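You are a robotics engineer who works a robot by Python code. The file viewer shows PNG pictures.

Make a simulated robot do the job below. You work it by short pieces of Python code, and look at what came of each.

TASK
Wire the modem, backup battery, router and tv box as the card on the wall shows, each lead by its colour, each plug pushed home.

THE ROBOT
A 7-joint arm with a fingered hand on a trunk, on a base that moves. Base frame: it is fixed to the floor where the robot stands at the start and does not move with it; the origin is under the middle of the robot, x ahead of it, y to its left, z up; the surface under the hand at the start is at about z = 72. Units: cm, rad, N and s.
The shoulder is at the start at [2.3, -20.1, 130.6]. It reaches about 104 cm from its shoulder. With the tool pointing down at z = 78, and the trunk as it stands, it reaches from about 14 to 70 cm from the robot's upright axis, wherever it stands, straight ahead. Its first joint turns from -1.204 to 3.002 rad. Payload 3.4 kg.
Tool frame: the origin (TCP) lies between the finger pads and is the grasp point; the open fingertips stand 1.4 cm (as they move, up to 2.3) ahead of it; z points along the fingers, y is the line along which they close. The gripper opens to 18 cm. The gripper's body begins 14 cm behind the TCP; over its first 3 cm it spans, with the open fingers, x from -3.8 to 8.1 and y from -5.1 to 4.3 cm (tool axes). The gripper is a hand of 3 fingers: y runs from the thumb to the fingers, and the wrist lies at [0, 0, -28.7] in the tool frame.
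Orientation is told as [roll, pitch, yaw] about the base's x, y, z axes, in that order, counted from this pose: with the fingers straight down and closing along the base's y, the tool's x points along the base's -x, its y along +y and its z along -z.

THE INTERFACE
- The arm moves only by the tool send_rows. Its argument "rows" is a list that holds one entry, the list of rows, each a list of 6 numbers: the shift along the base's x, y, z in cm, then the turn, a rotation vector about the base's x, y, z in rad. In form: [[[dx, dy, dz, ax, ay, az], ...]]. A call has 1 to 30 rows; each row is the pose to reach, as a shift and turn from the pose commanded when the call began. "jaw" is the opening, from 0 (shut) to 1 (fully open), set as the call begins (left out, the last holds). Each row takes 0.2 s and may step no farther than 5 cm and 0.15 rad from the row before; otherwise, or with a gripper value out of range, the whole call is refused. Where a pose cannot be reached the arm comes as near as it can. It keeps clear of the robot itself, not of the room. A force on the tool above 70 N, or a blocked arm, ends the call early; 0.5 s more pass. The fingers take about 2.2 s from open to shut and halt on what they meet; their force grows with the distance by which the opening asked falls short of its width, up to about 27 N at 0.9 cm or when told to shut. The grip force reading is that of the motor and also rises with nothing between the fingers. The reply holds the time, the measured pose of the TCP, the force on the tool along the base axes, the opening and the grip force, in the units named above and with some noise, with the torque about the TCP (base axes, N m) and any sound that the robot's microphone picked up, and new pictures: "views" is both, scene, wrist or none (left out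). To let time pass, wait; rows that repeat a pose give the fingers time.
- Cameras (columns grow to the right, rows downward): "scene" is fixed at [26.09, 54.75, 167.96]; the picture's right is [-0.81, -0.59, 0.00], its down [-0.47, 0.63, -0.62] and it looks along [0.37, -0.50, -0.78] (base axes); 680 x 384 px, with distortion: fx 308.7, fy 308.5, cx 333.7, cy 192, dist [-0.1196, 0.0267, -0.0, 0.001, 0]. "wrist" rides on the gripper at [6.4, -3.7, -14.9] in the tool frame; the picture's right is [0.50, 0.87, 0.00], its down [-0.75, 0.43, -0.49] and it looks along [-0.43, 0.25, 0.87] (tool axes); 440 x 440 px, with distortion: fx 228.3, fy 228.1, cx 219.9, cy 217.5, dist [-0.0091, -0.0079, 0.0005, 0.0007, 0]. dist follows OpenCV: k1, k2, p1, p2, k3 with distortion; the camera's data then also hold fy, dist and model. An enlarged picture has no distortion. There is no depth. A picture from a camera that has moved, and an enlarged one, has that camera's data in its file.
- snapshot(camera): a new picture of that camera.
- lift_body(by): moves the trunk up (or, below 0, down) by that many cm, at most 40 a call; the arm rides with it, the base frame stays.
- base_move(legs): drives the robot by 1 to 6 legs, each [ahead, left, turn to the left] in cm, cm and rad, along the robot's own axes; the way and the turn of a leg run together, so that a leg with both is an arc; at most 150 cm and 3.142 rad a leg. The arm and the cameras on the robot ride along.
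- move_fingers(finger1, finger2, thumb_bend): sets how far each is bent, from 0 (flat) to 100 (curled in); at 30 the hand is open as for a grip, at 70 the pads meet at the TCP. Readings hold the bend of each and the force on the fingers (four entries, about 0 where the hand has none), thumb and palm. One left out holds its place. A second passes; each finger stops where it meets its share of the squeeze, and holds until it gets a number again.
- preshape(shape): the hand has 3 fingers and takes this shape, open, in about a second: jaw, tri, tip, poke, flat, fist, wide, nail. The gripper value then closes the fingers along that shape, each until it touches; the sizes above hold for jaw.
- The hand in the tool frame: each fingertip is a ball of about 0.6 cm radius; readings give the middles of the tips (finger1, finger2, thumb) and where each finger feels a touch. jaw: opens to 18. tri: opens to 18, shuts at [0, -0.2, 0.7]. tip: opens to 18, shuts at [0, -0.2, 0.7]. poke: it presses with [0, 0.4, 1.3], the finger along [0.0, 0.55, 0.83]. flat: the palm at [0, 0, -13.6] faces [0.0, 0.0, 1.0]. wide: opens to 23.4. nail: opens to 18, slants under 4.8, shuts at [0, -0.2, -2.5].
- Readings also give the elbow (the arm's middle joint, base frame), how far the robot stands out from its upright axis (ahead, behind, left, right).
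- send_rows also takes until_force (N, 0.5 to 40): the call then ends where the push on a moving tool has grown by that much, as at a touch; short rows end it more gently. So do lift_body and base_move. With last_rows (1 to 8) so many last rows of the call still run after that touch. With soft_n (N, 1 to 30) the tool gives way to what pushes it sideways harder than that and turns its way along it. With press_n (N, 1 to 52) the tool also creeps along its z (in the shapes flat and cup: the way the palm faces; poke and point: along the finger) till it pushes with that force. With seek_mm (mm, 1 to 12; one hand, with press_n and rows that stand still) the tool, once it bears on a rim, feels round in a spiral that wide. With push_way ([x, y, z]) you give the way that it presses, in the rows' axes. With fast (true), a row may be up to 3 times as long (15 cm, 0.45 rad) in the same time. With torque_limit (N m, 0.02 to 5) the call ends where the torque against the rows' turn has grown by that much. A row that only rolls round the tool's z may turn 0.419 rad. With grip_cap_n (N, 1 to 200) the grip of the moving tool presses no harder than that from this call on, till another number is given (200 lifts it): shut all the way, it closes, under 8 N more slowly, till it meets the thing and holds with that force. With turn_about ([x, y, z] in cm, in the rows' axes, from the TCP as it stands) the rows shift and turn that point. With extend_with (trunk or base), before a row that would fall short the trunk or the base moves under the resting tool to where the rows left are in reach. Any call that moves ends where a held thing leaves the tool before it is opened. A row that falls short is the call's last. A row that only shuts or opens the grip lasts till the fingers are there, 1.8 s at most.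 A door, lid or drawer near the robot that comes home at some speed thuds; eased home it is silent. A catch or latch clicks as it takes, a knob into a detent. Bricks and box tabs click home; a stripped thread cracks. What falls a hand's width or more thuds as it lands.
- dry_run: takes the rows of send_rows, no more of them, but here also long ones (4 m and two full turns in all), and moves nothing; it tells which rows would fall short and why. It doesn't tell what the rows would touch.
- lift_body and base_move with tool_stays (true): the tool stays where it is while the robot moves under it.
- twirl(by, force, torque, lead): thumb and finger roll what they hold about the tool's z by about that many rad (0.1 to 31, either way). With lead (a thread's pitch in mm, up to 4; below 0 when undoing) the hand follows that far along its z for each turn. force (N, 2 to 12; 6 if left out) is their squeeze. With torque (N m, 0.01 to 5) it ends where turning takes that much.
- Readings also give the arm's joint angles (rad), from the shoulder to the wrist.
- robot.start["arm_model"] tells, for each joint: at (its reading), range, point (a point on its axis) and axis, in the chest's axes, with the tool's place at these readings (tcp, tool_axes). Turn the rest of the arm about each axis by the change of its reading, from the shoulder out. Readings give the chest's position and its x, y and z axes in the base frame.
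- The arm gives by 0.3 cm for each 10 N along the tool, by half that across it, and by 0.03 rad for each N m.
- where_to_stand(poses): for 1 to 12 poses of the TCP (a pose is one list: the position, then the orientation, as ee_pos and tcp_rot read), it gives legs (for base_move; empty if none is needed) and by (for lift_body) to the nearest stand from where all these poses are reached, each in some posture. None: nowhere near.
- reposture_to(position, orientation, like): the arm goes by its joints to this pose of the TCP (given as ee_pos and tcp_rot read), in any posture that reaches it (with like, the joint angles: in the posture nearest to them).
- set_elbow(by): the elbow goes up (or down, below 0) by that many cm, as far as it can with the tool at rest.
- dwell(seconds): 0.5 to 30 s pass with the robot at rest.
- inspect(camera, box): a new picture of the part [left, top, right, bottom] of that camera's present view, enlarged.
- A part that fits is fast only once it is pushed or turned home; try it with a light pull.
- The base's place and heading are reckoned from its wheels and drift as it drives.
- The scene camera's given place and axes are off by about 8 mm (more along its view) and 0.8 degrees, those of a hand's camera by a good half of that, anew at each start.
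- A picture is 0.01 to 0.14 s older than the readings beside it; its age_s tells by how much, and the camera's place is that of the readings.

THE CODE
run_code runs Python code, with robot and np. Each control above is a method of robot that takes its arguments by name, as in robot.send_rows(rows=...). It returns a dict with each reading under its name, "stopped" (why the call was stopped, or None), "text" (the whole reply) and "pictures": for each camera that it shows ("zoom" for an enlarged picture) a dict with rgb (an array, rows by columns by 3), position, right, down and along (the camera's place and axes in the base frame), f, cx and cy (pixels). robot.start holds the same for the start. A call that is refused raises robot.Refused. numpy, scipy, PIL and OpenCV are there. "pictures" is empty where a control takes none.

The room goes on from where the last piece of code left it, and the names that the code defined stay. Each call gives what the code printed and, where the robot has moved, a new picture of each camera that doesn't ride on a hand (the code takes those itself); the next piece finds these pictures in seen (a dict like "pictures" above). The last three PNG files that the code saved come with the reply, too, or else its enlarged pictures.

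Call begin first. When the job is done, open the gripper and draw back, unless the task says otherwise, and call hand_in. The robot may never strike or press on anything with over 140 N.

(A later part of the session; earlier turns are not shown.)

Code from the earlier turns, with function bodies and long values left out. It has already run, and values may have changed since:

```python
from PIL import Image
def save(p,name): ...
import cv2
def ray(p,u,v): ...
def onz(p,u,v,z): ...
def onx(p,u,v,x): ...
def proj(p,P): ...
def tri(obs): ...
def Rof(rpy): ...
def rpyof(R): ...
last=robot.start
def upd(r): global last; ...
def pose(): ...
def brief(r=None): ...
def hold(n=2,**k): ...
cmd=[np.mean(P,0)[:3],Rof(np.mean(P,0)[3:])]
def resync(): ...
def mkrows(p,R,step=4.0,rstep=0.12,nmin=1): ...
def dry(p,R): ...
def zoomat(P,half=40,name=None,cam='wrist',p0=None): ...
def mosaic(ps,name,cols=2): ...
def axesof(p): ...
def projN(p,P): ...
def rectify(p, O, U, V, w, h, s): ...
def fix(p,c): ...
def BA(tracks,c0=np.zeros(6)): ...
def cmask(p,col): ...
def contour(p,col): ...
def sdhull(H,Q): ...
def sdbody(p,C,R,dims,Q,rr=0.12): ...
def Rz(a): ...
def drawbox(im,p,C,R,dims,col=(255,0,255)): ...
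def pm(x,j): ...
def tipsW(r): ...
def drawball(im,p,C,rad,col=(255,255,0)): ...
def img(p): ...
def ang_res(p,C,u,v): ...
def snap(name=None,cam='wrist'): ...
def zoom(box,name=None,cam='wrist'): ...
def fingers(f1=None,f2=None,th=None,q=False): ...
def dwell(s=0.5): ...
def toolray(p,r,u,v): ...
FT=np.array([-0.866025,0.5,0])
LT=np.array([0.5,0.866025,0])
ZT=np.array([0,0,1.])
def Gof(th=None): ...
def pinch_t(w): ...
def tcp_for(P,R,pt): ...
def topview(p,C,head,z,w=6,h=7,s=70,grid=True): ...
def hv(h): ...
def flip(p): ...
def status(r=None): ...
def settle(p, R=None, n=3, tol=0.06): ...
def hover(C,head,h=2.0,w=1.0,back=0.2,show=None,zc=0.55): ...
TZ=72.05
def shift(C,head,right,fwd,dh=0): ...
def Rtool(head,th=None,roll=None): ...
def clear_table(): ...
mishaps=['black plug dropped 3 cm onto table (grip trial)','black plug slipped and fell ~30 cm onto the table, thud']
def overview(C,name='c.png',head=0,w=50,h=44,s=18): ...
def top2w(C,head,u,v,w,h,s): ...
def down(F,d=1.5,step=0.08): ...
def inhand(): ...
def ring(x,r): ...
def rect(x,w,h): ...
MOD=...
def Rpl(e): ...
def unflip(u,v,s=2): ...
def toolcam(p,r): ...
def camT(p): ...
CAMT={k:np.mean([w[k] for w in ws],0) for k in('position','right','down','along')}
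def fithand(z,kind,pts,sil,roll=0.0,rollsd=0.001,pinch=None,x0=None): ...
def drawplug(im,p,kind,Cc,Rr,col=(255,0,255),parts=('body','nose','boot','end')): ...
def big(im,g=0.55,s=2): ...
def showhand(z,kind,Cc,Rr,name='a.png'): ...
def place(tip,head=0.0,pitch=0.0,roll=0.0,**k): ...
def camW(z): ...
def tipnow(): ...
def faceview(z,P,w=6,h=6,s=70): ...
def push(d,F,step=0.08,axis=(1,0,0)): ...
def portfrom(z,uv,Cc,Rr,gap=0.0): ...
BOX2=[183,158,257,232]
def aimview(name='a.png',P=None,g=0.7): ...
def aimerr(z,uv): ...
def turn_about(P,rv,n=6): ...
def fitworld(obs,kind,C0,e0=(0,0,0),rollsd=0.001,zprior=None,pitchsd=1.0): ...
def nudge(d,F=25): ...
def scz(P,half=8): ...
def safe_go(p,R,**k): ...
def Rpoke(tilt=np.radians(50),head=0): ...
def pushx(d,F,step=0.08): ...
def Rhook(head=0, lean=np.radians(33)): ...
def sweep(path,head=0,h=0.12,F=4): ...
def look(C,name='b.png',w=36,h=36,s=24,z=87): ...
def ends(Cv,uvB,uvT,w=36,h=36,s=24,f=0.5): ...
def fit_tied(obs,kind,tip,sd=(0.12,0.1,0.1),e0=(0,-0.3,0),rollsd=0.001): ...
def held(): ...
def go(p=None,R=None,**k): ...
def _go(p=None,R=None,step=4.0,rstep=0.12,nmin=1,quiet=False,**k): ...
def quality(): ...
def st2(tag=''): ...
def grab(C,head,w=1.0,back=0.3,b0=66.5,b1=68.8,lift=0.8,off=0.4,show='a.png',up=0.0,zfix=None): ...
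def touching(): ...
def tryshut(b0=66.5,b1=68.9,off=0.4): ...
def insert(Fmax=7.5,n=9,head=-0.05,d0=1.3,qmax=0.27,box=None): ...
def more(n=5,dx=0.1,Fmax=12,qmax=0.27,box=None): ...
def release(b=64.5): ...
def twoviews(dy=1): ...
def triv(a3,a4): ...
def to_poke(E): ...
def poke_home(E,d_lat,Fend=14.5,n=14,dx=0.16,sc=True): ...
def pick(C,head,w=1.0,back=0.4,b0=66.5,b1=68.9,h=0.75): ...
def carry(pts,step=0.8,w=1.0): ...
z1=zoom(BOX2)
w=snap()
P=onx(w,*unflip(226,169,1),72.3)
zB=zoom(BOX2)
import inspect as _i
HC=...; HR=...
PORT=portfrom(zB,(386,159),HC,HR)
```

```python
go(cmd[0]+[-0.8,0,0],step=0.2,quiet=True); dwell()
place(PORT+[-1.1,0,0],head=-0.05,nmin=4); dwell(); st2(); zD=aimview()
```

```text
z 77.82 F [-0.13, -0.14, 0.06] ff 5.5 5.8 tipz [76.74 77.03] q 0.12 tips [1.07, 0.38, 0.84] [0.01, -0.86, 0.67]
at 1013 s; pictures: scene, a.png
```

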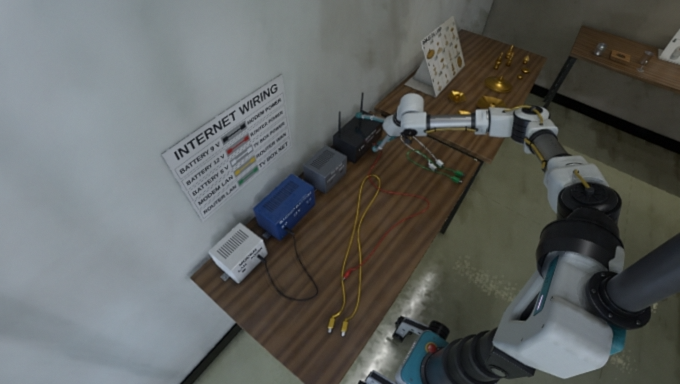

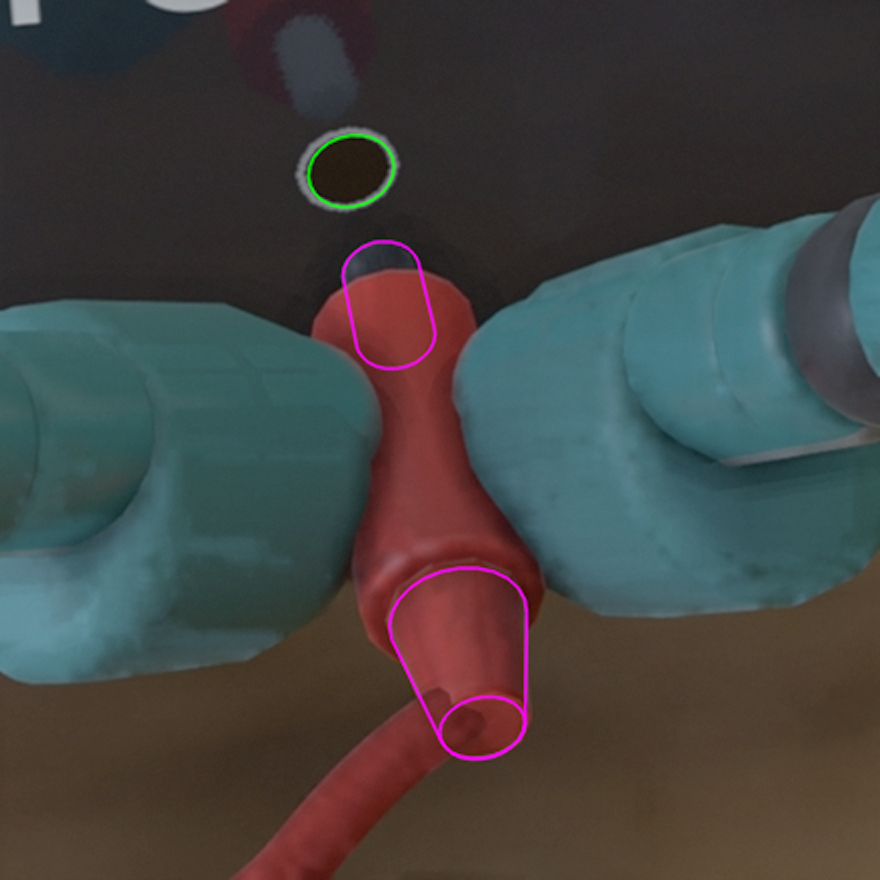

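```python
PORT=aimerr(zD,(348,170)); insert()
```

```text
port [ 72.12 -32.07  76.73] minus tip [1.1  0.02 0.01]
push: stopped in row 9: the held thing left the tool; the commande heard None None tip [ 72.08 -32.07  76.73] F [0.26, -0.5, -0.03] ff [0.0, 0.0, 0.1, 0.0, 0.1, 0.1]
cmd [ 70.2  -31.97  77.8 ] ee [70.29, -31.84, 77.91] F [-0.36, 0.31, -0.2] ff 0.0 0.1 heard None touch None
   q None
tip [ 0.09 -0.01  0.  ]
at 1019 s; pictures: scene, a.png
```

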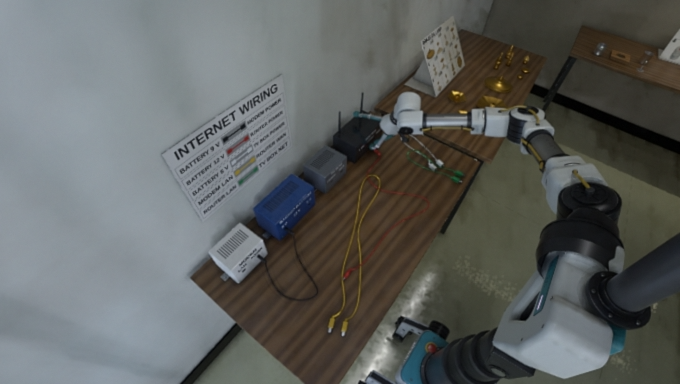

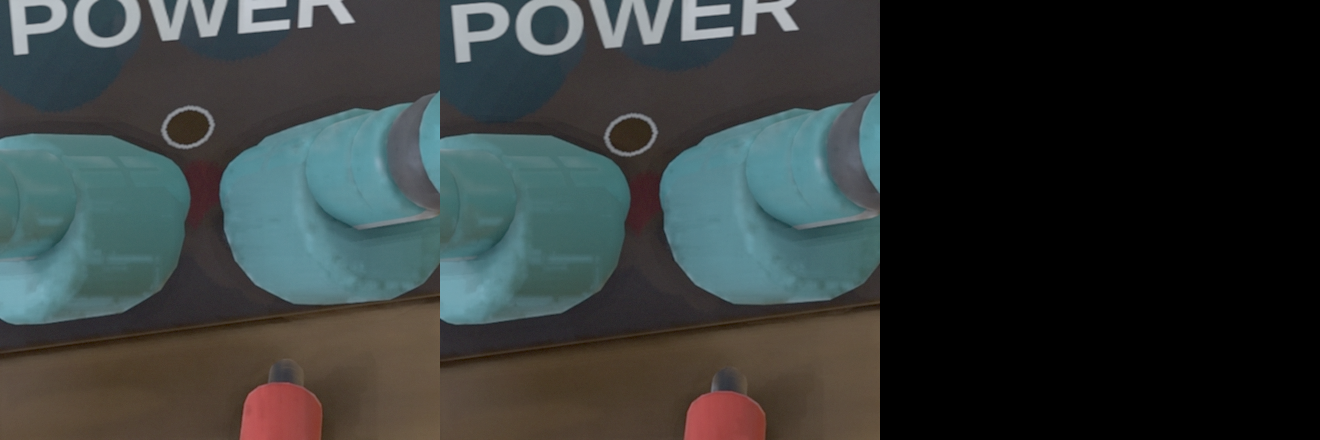

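```python
mishaps.append('red plug slipped from pinch at router POWER, fell ~4 cm on table') if isinstance(mishaps,list) else None
go(cmd[0]+[-6,0,6],step=1.5,quiet=True)
Cv=np.array([58,-28,TZ]); p=look(Cv,'b.png',w=40,h=36,s=24)
```

```text
at 1024 s; pictures: scene, b.png
```

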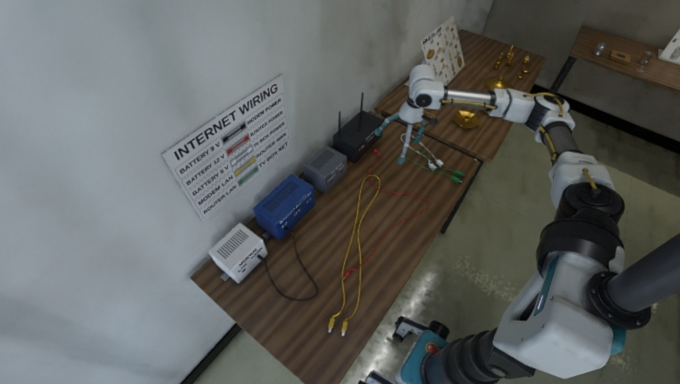

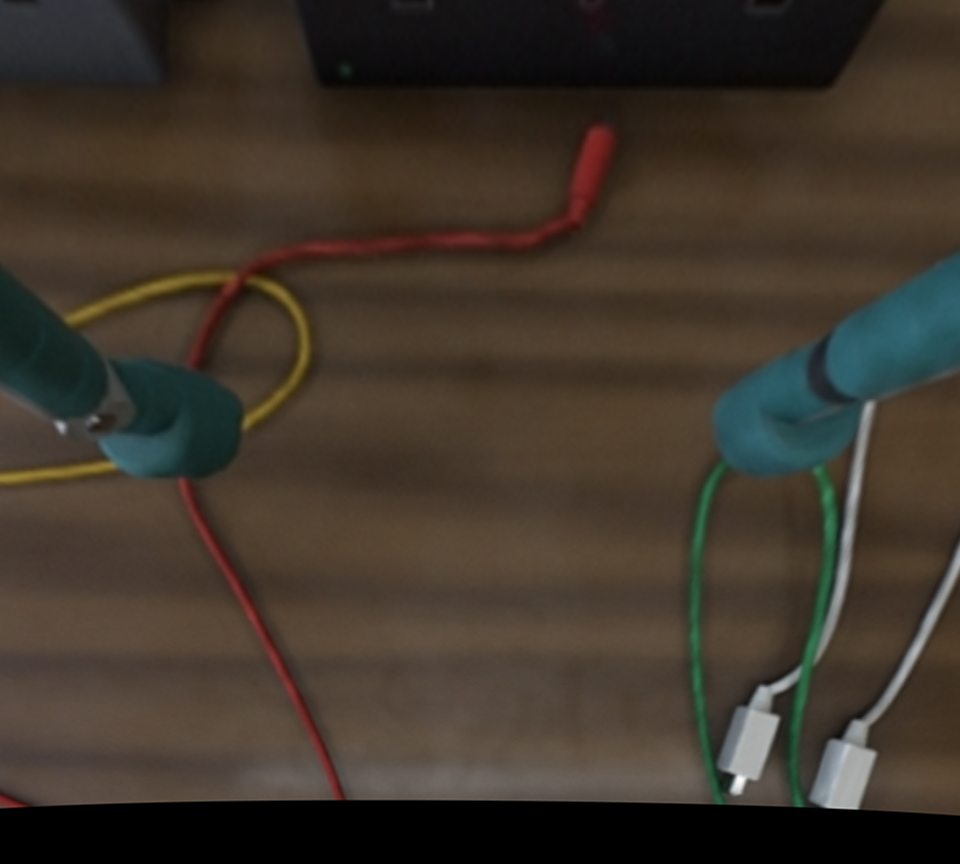

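```python
sweep([(67.7,-30.0),(62,-31.0),(55,-31.0)],head=0)
upd(robot.preshape(shape='tip')); dwell(1); resync()
Cv=np.array([58,-28,TZ]); p=look(Cv,'b.png',w=40,h=36,s=24)
```

```text
tip at touch [ 67.72 -30.02  72.63]
t 1043.7 pos [61.62, -30.98, 73.39] rot [-0.575, -0.002, 1.574] F [-0.7, -0.9, -0.9] w 0.02 gf 0.0 stop None
t 1049.2 pos [54.59, -30.95, 73.35] rot [-0.575, -0.002, 1.574] F [-0.1, 0.8, -0.2] w 0.02 gf 0.0 stop None
at 1060 s; pictures: scene, b.png
```

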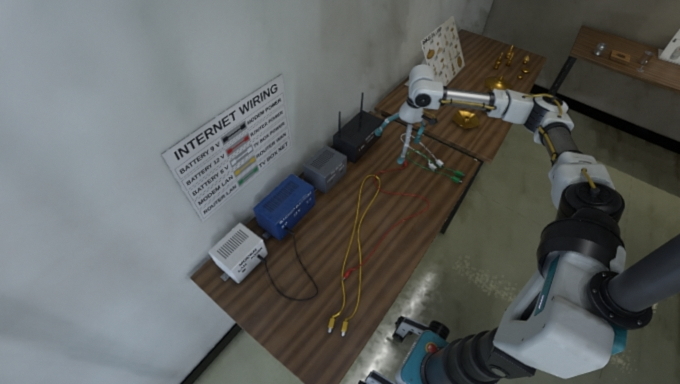

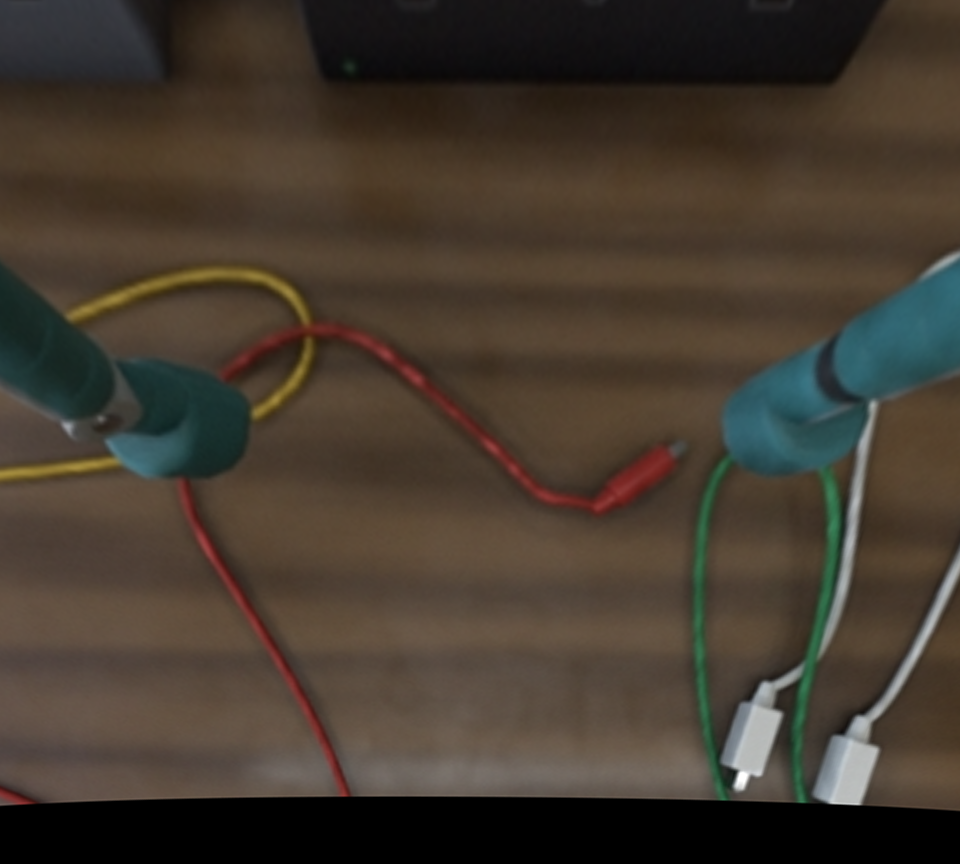

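```python
C,h=ends(Cv,(598,508),(685,443),40,36,24); print(C,np.degrees(h))
R=Rtool(h); safe_go(tcp_for(C+[0,0,8],R,pinch_t(1)),R,step=2,quiet=True)
fingers(63,0,63.4); dwell()
z=hover(C,h,h=2.5,show='a.png'); print(last['shape'])
```

```text
[ 56.19 -34.73  72.65] -53.23561932420956
tips [[2.02, 1.12, 0.73], [-11.79, 6.87, -1.57], [0.06, -2.2, 0.71]] bend [63.0, 0.0, 63.0] ff [0.1, 0.1, 0.1, 0.0, 0.0, 0.0] F [-0.9, 0.3, -0.1] None
fingers
at 1066 s; pictures: scene, a.png
```

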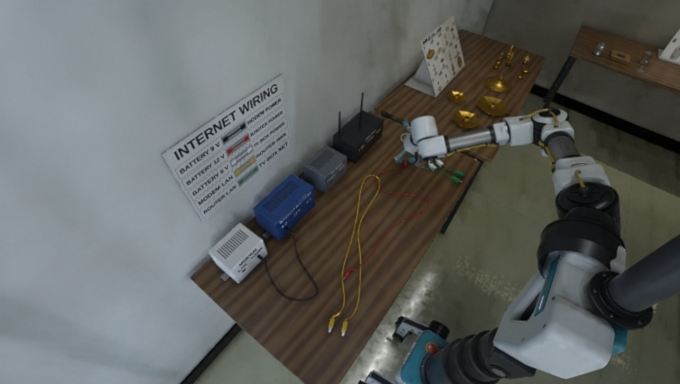

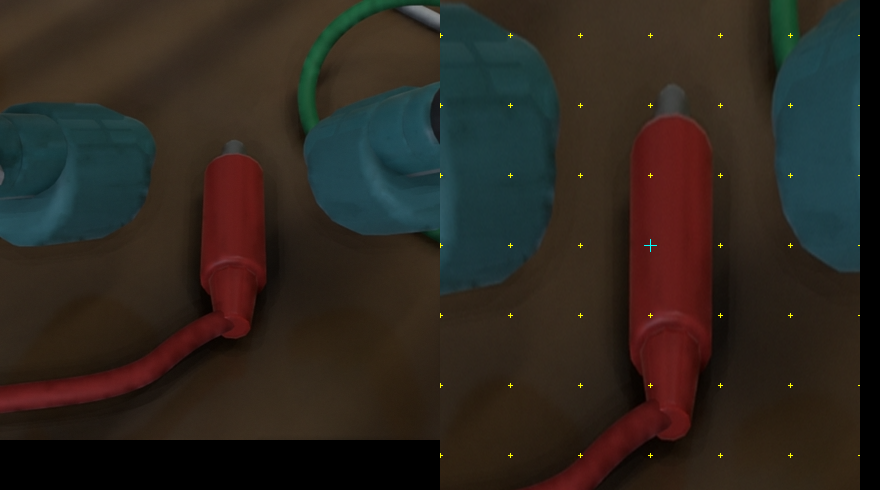

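```python
C,h=shift(C,h,0.30,-0.24); ok=pick(C,h)
```

```text
touch z 73.87 F [-0.25, 0.17, 0.57] ff 0.2 0.5 tipz [72.9 72.9] q None tips [1.28, 0.86, 0.72] [0.01, -1.52, 0.73]
free 0 z 73.89 F [-0.3, 0.09, 0.4] ff 0.0 0.0 tipz [72.97 72.92] q None tips [1.29, 0.81, 0.64] [0.01, -1.52, 0.73]
shut z 73.91 F [0.24, -0.44, 0.51] ff 7.1 6.9 tipz [72.96 73.11] q 0.2 tips [0.99, 0.66, 0.78] [0.01, -0.94, 0.67]
lift z 75.28 F [-0.01, -0.15, -0.24] ff 6.9 6.6 tipz [74.28 74.48] q 0.16 tips [1.14, 0.58, 0.75] [0.01, -0.94, 0.67]
ok True
at 1083 s; pictures: scene, a.png
```

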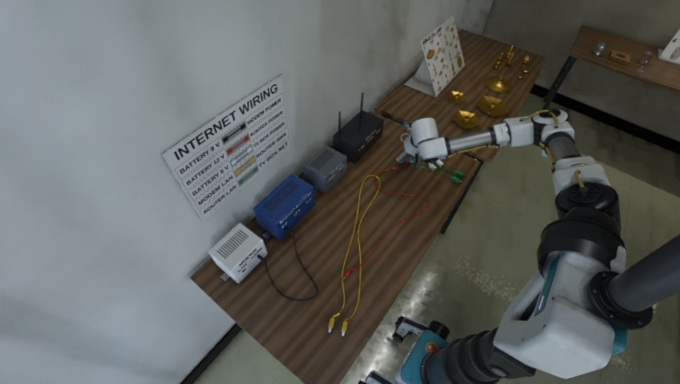

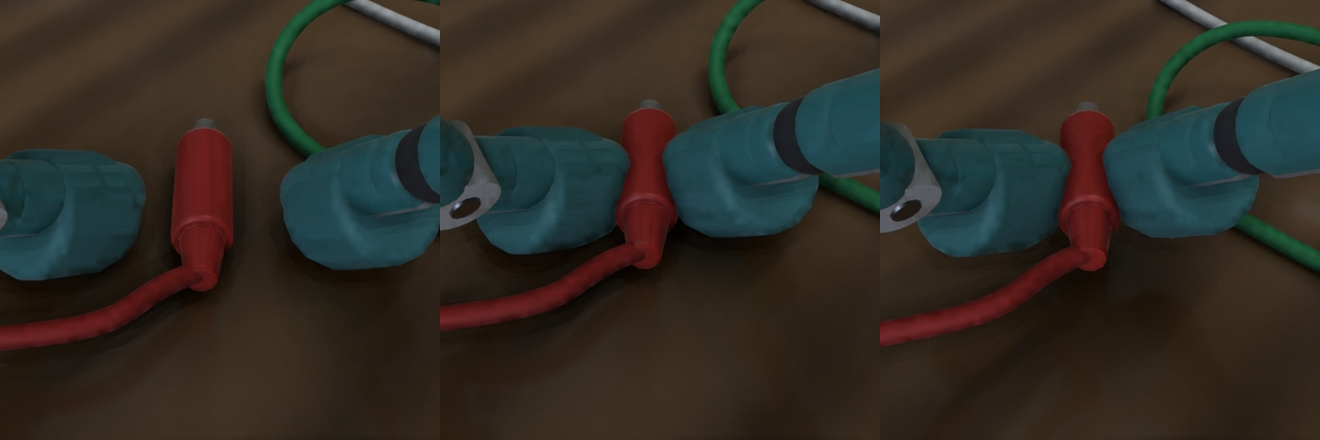

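```python
ok=carry([((58,-33.5,76.7),-0.5),((62,-32.1,76.7),-0.08),((67.6,-32.1,76.7),-0.05)],step=1.0)
zB=zoom(BOX2); Image.fromarray(big(drawplug(img(zB),camT(zB),'barrel',HC,HR,parts=()),0.6)).save('a.png')
```

```text
z 77.57 F [-0.1, 0.03, -0.49] ff 5.9 6.4 tipz [76.48 76.77] q 0.13 tips [1.06, 0.46, 0.86] [0.01, -0.94, 0.67]
at 1090 s; pictures: scene, a.png
```

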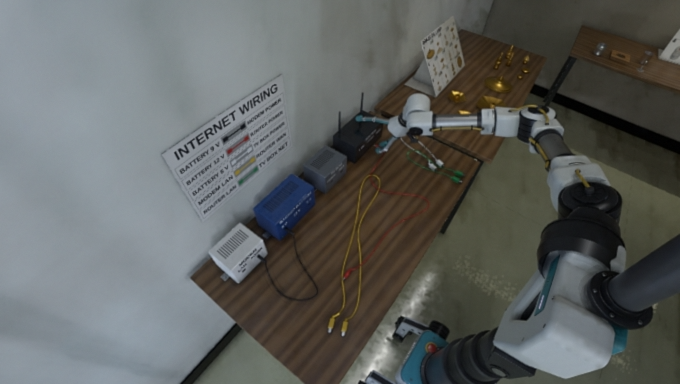

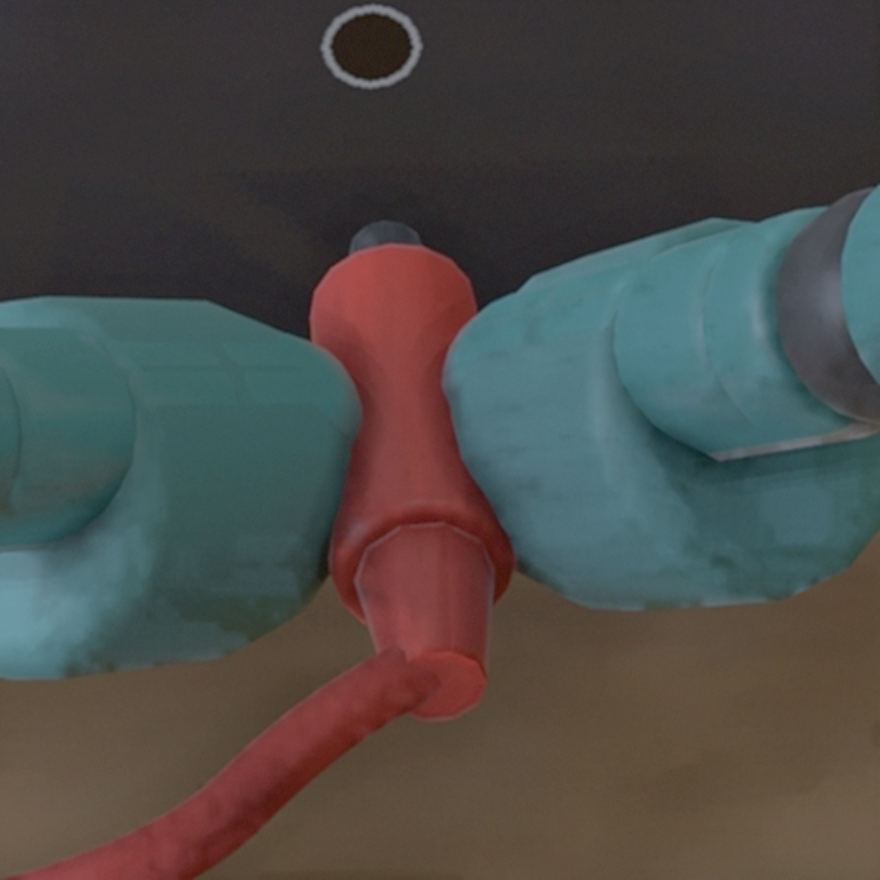

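```python
HC,HR=fithand(zB,'barrel',[((-2.3,0,0),(443,685)),((-1.4,0,0),(425,577))],[('body',(394,243)),('body',(330,565)),('body',(515,560)),('body',(310,312)),('body',(476,300)),('nose',(384,221)),('nose',(350,250)),('nose',(420,243))])
Pn=aimerr(zB,(372,46))
place(PORT+[-0.8,0,0],head=-0.03,nmin=4); dwell(); st2(); zD=aimview()
```

```text
in hand: offset [ 0.13 -0.11  0.04] roll,pitch,yaw [0.0, 0.012, 0.08] res [1.2, 0.7, -0.4, -0.7, 1.2, 0.3, -0.8, 0.5, 0.6, -0.9, -0.9, -0.7, 0.8, -0.4, 0.0] sd [0.127, 0.007, 0.102, 0.001, 0.012, 0.004]
port [ 72.12 -31.99  76.97] minus tip [1.94 0.01 0.42]
 z 77.66 F [0.22, 0.01, -0.26] ff 5.9 6.2 tipz [76.59 76.84] q 0.14 tips [1.06, 0.46, 0.86] [0.01, -0.94, 0.67]
at 1092 s; pictures: scene, a.png
```

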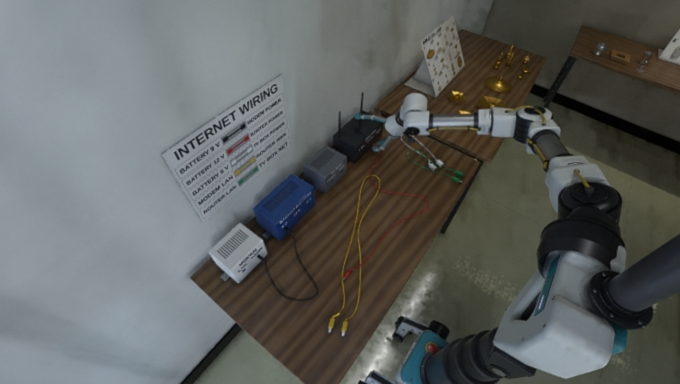

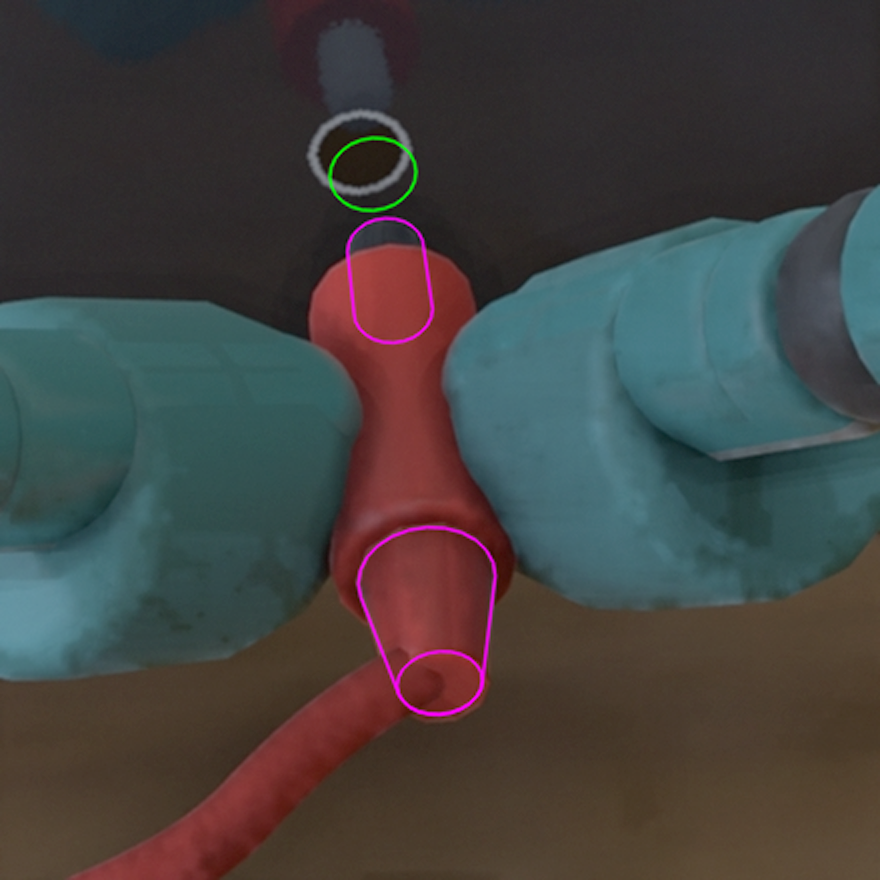

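```python
PORT=aimerr(zD,(360,152))
place(PORT+[-0.45,0,0],head=-0.03,nmin=3); dwell(); st2(); zD=aimview()
```

```text
port [ 72.12 -31.98  76.93] minus tip [0.8  0.09 0.2 ]
 z 77.96 F [-0.12, -0.15, -0.2] ff 5.9 6.3 tipz [76.89 77.14] q 0.14 tips [1.06, 0.46, 0.86] [0.01, -0.94, 0.67]
at 1093 s; pictures: scene, a.png
```

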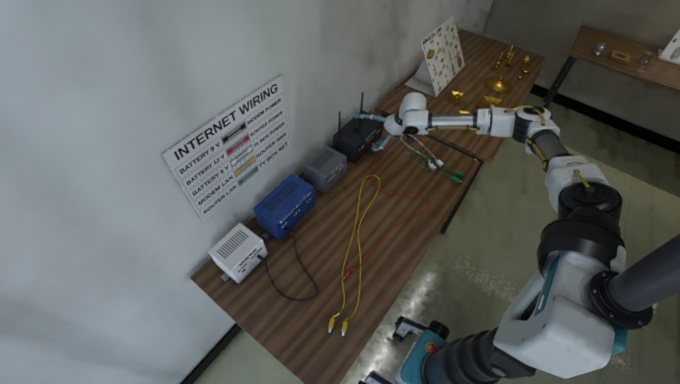

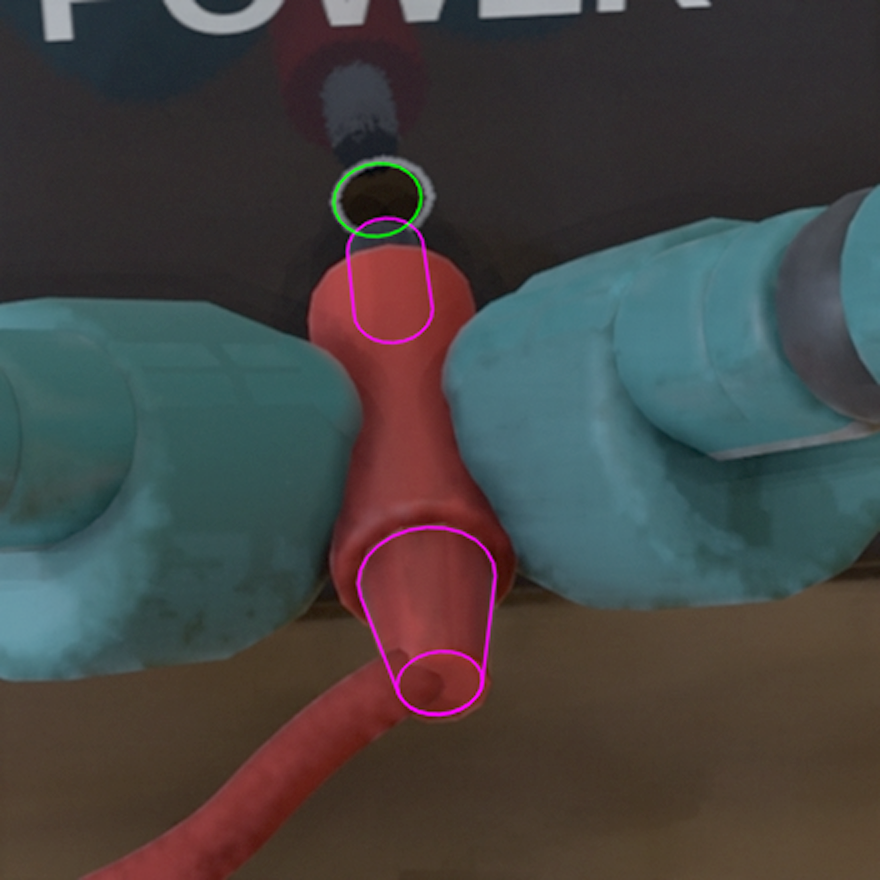

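```python
PORT=aimerr(zD,(383,196)); insert(head=-0.03)
```

```text
port [ 72.12 -32.03  76.96] minus tip [ 0.45 -0.04  0.03]
push: stopped in row 11: the held thing left the tool; the command heard None None tip [ 72.06 -32.03  76.96] F [-0.11, 0.0, -0.28] ff [0.0, 0.0, 0.0, 0.0, 0.0, 0.0]
cmd [ 69.85 -32.    78.  ] ee [70.06, -32.03, 78.02] F [0.17, 0.06, 0.02] ff 0.0 0.1 heard None touch None
   q None
tip [0.06 0.   0.  ]
at 1098 s; pictures: scene, a.png
```

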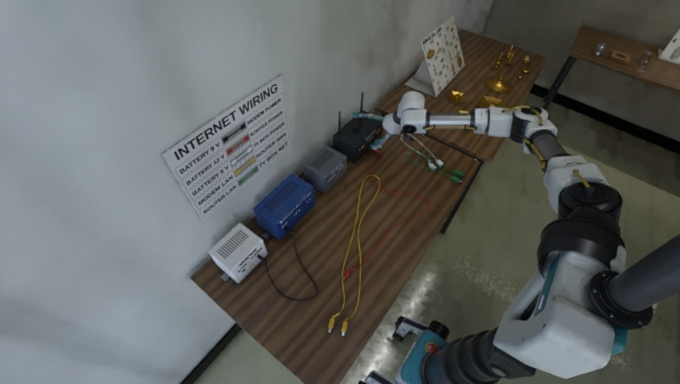

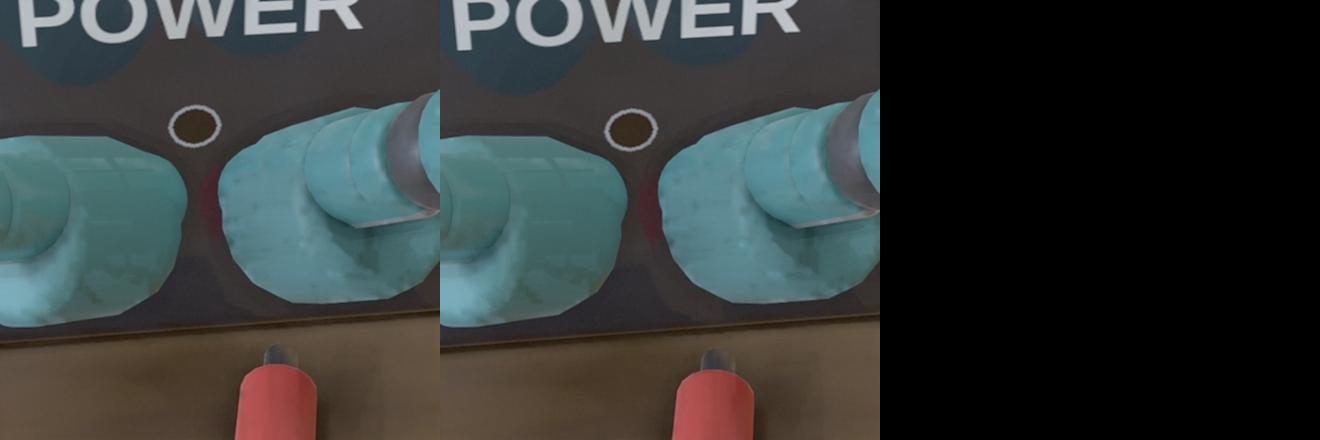

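```python
mishaps.append('red plug slipped again at router POWER, fell ~4 cm on table')
status()
s1=scz([80,-32,84],half=28)
go(cmd[0]+[-3,0,2],step=1.5,quiet=True); fingers(50,0,50,q=True)
R=Rtool(0,np.radians(55),0); safe_go(tcp_for([68,PORT[1],77.5],R,pinch_t(1)),R,step=1.5,quiet=True); dwell()
z4=zoomat(PORT,25)
R=Rtool(-0.7,np.radians(50),0); safe_go(tcp_for([66,PORT[1]+3.5,79.5],R,pinch_t(1)),R,step=1.5,quiet=True); dwell()
z3=zoomat(PORT,25)
mosaic([big(z4['rgb'],0.5,1),big(z3['rgb'],0.5,1),cv2.resize(s1,(440,440))],'a.png',3)
```

```text
pos [70.06, -32.03, 78.02] F [0.17, 0.06, 0.02] tips [[0.98, 0.67, 0.64], [-11.93, 6.92, -1.56], [0.03, -0.76, 0.66]] bend [68.0, 0.0, 69.0] ff [0.0, 0.1, 0.0, 0.0, 0.1, 0.0] touch None snd []
at 1106 s; pictures: scene, a.png
```

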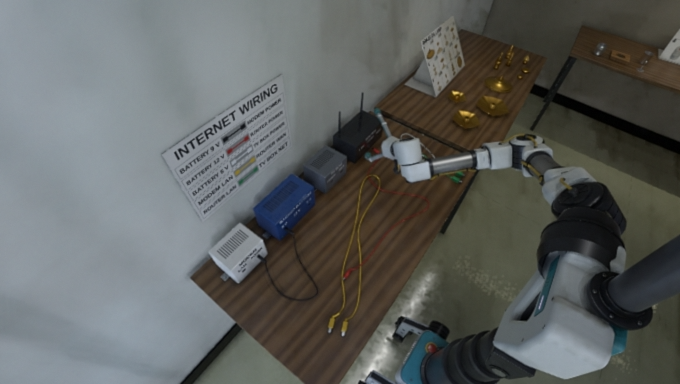

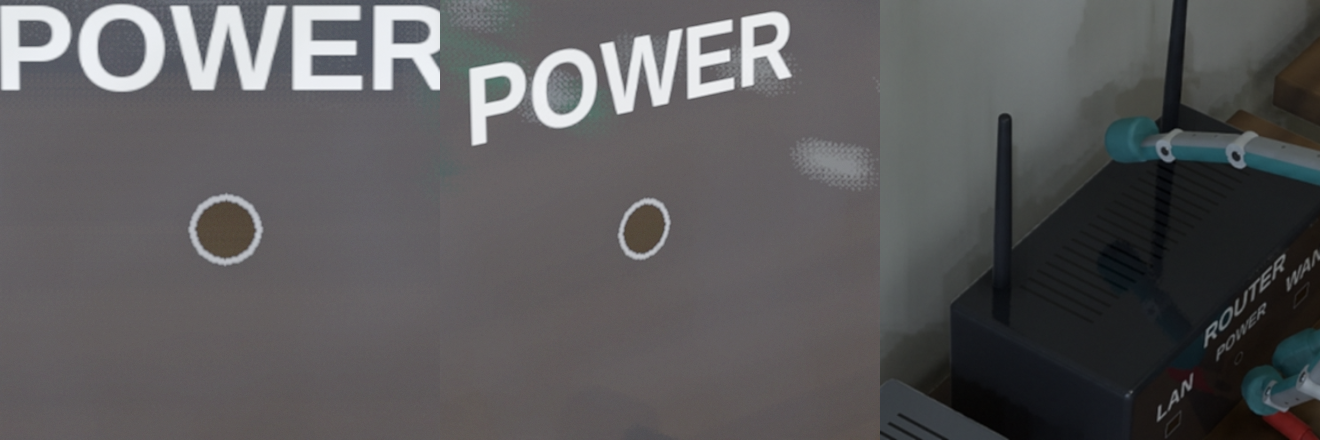

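```python
go(cmd[0]+[-5,0,4],step=1.5,quiet=True)
Cv=np.array([58,-28,TZ]); p=look(Cv,'b.png',w=40,h=36,s=24)
```

```text
at 1112 s; pictures: scene, b.png
```

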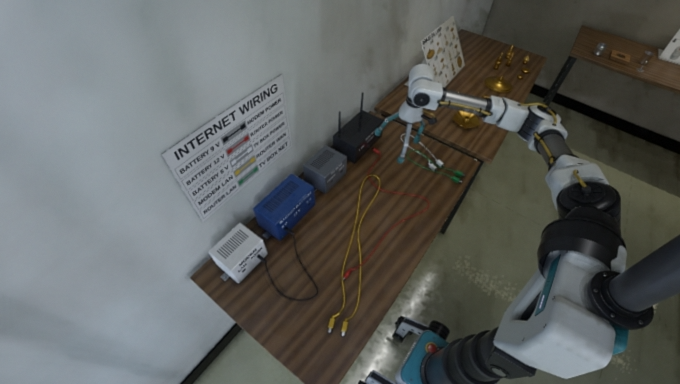

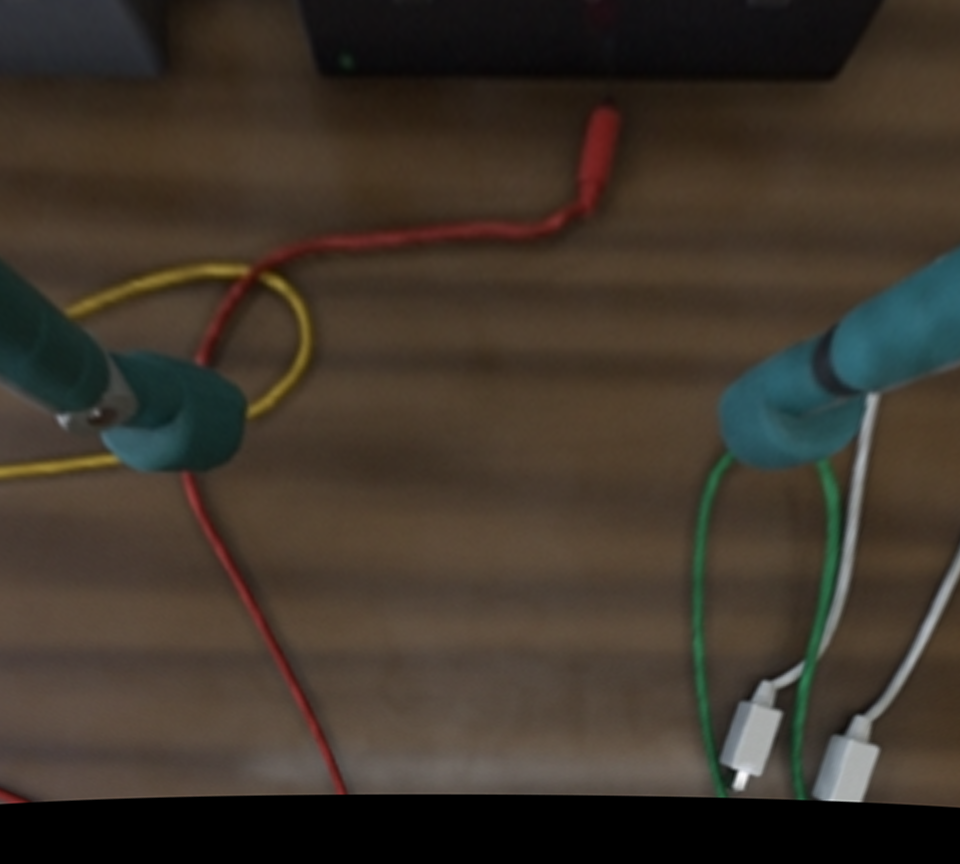

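```python
sweep([(67.9,-30.4),(62,-30.6),(55.5,-29.5)],head=0)
upd(robot.preshape(shape='tip')); dwell(1); resync()
Cv=np.array([58,-28,TZ]); p=look(Cv,'b.png',w=40,h=36,s=24)
```

```text
tip at touch [ 68.08 -30.52  72.5 ]
t 1133.7 pos [61.54, -30.89, 73.26] rot [-0.573, 0.003, 1.568] F [0.9, 0.0, 0.6] w 0.0 gf 0.0 stop None
t 1138.6 pos [55.09, -29.64, 73.42] rot [-0.572, 0.003, 1.566] F [0.0, 0.2, 0.4] w 0.0 gf 0.1 stop None
at 1149 s; pictures: scene, b.png
```

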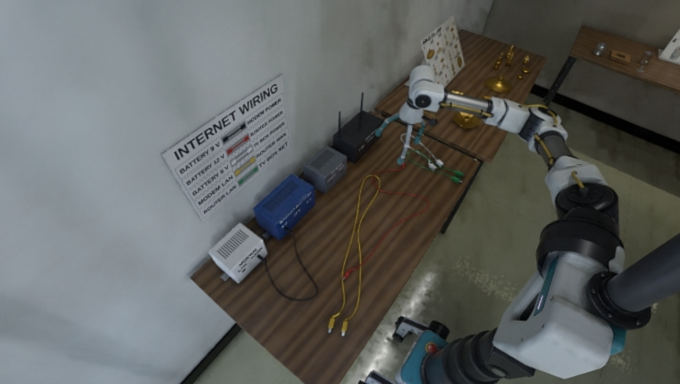

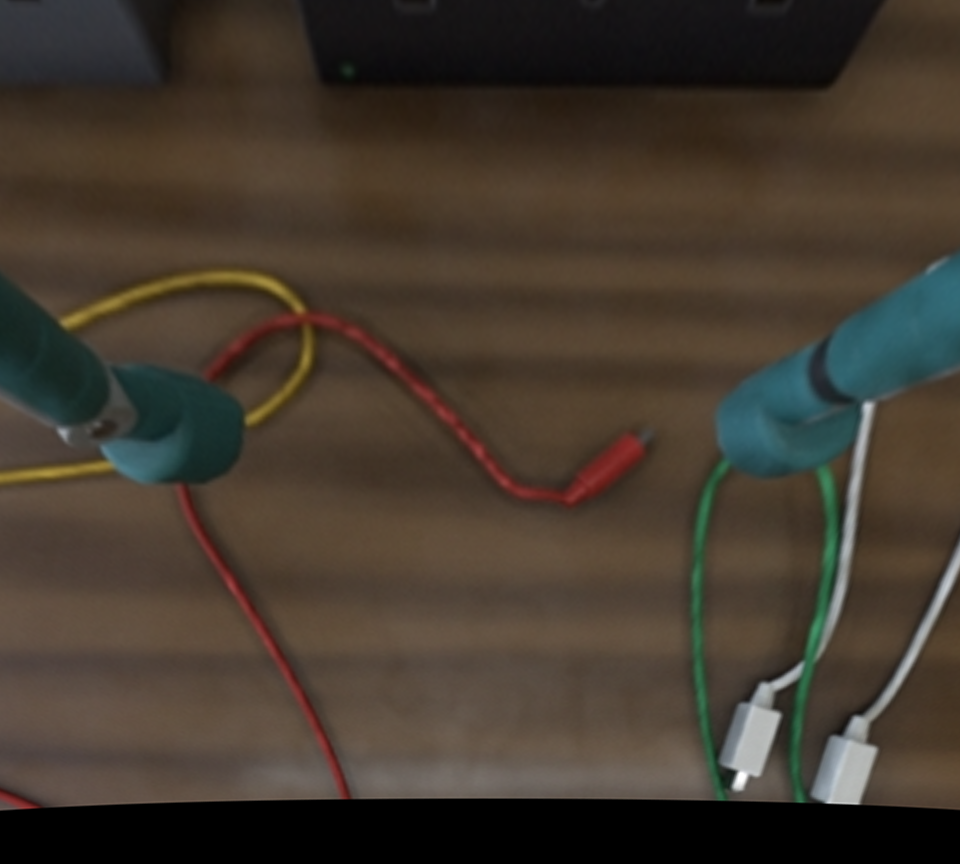

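```python
C,h=ends(Cv,(569,499),(654,430),40,36,24); print(C,np.degrees(h)); C,h=shift(C,h,0.25,-0.2)
R=Rtool(h); safe_go(tcp_for(C+[0,0,8],R,pinch_t(1)),R,step=2,quiet=True)
fingers(63,0,63.4); dwell()
z=hover(C,h,h=2.5,show='a.png')
```

```text
[ 56.65 -33.48  72.65] -50.93152692491978
tips [[1.93, 1.09, 0.73], [-12.03, 6.83, -1.4], [0.08, -2.19, 0.69]] bend [63.0, 0.0, 63.0] ff [0.1, 0.1, 0.0, 0.1, 0.0, 0.1] F [-0.3, 0.0, -0.2] None
at 1155 s; pictures: scene, a.png
```

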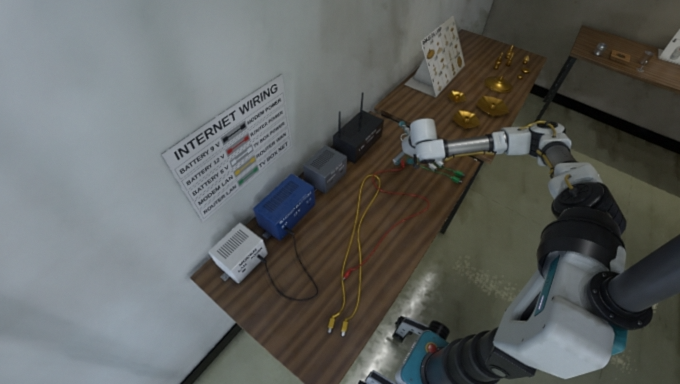

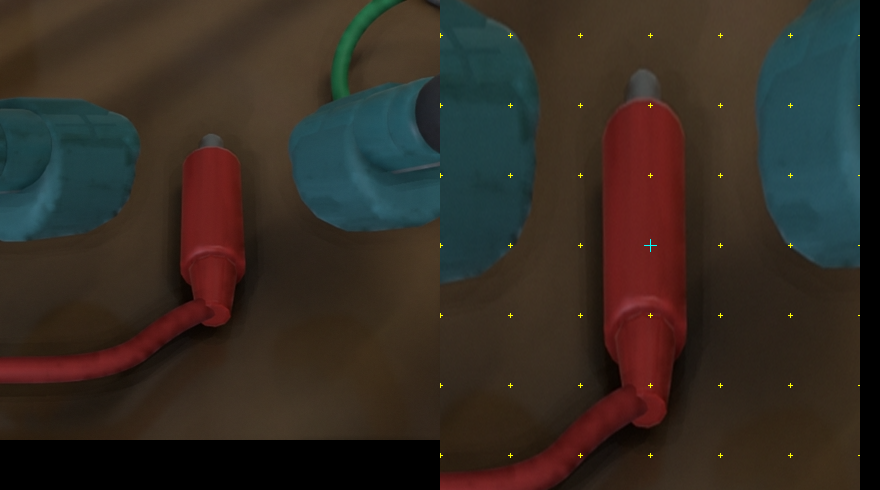

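```python
C,h=shift(C,h,-0.07,-0.04); ok=pick(C,h)
if ok:
    ok=carry([((58,-33,76.7),-0.5),((62,-32.1,76.7),-0.08),((67.9,-32.1,76.9),-0.05)],step=1.0)
    zB=zoom(BOX2); Image.fromarray(big(zB['rgb'],0.6)).save('b.png')
```

```text
touch z 73.78 F [-0.02, -0.07, 1.57] ff 1.5 0.2 tipz [72.78 72.75] q None tips [1.31, 0.71, 0.7] [0.03, -1.64, 0.75]
free 2 z 73.7 F [-0.08, 0.17, 0.0] ff 0.0 0.0 tipz [72.69 72.71] q None tips [1.28, 0.65, 0.71] [-0.03, -1.49, 0.77]
shut z 73.7 F [-0.39, -0.44, 0.27] ff 6.8 6.7 tipz [72.79 73.  ] q 0.16 tips [1.05, 0.62, 0.7] [-0.01, -0.96, 0.56]
lift z 75.32 F [0.01, -0.12, -0.02] ff 6.8 6.6 tipz [74.41 74.62] q 0.11 tips [1.05, 0.62, 0.7] [-0.01, -0.96, 0.56]
ok True
 z 77.74 F [-0.02, 0.26, -0.32] ff 6.5 6.6 tipz [76.83 77.04] q 0.1 tips [1.05, 0.62, 0.7] [-0.01, -0.96, 0.56]
at 1182 s; pictures: scene, a.png, b.png
```

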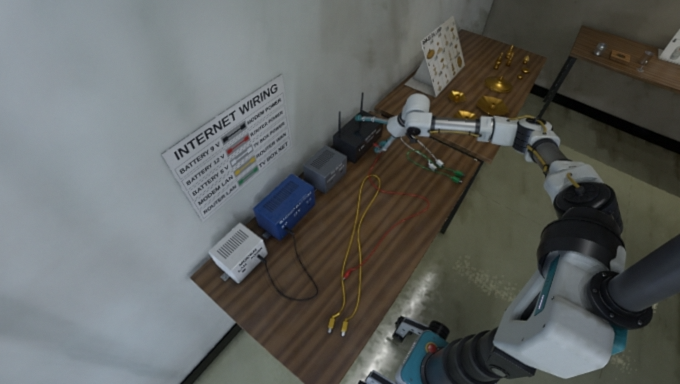

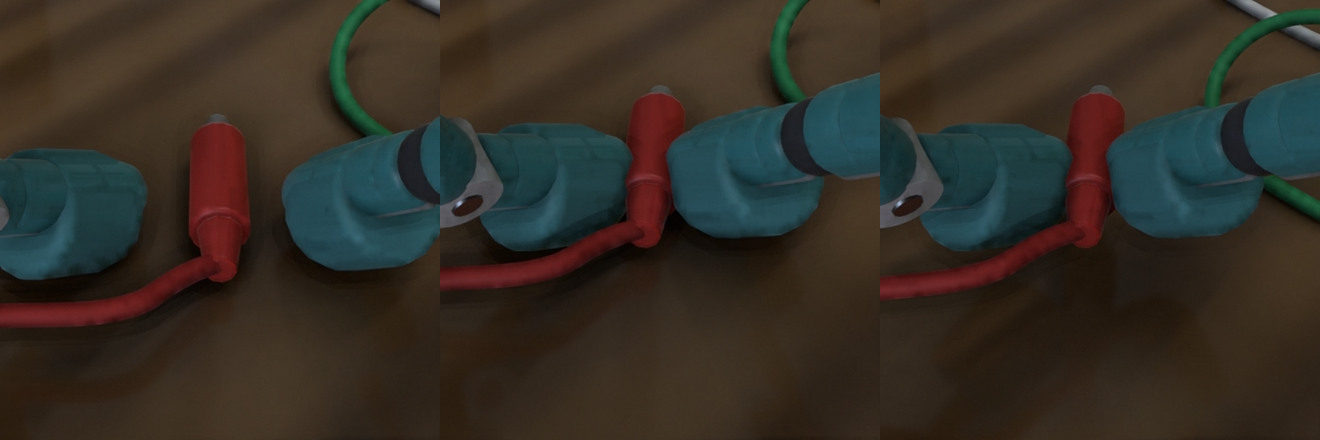

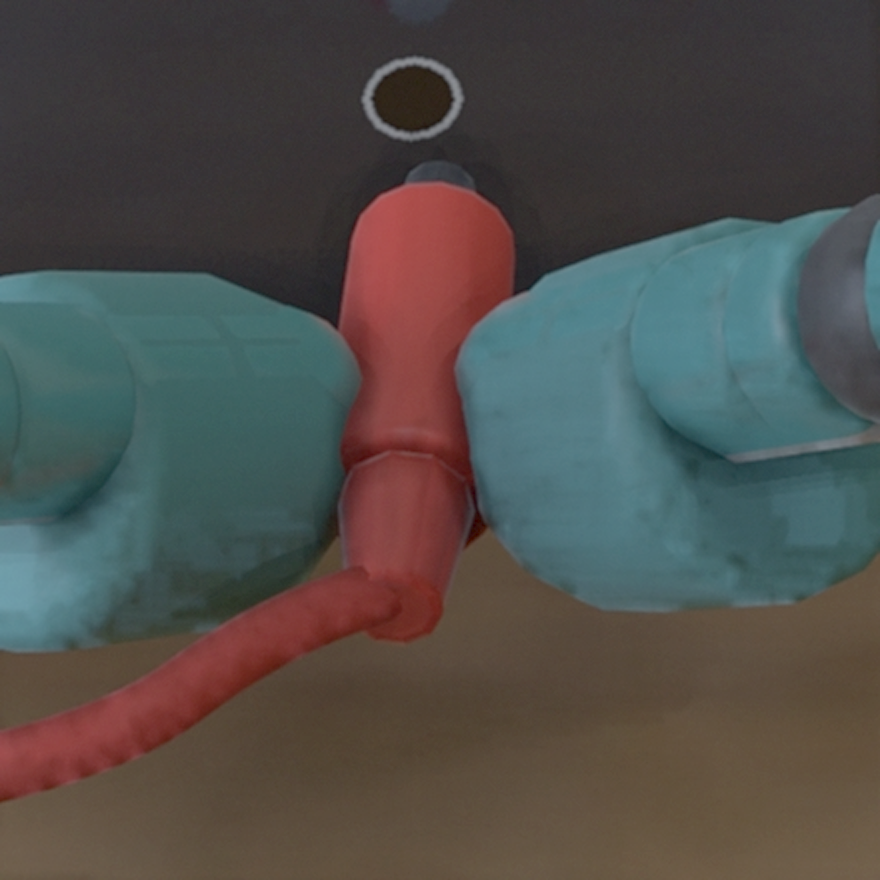

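```python
HC,HR=fithand(zB,'barrel',[((-2.3,0,0),(403,608)),((-1.4,0,0),(406,505))],[('body',(435,181)),('body',(350,240)),('body',(515,250)),('body',(340,330)),('body',(485,528)),('nose',(439,161)),('nose',(406,182)),('nose',(475,188))])
PORT=aimerr(zB,(413,98))
place(PORT+[-0.7,0,0],head=-0.0,nmin=4); dwell(); st2(); zD=aimview()
```

```text
in hand: offset [ 0.66 -0.12 -0.01] roll,pitch,yaw [0.0, 0.0, -0.062] res [1.6, 1.1, -0.5, -0.2, 1.1, 0.9, 0.7, 0.1, -2.0, -1.2, -1.2, -0.2, 0.5, 0.1, 0.0] sd [0.13, 0.008, 0.099, 0.001, 0.012, 0.005]
port [ 72.12 -32.3   76.88] minus tip [ 1.09  0.15 -0.03]
 z 77.75 F [0.13, -0.03, -0.12] ff 6.6 6.4 tipz [76.85 77.04] q 0.21 tips [1.05, 0.62, 0.7] [-0.01, -0.96, 0.56]
at 1184 s; pictures: scene, a.png
```

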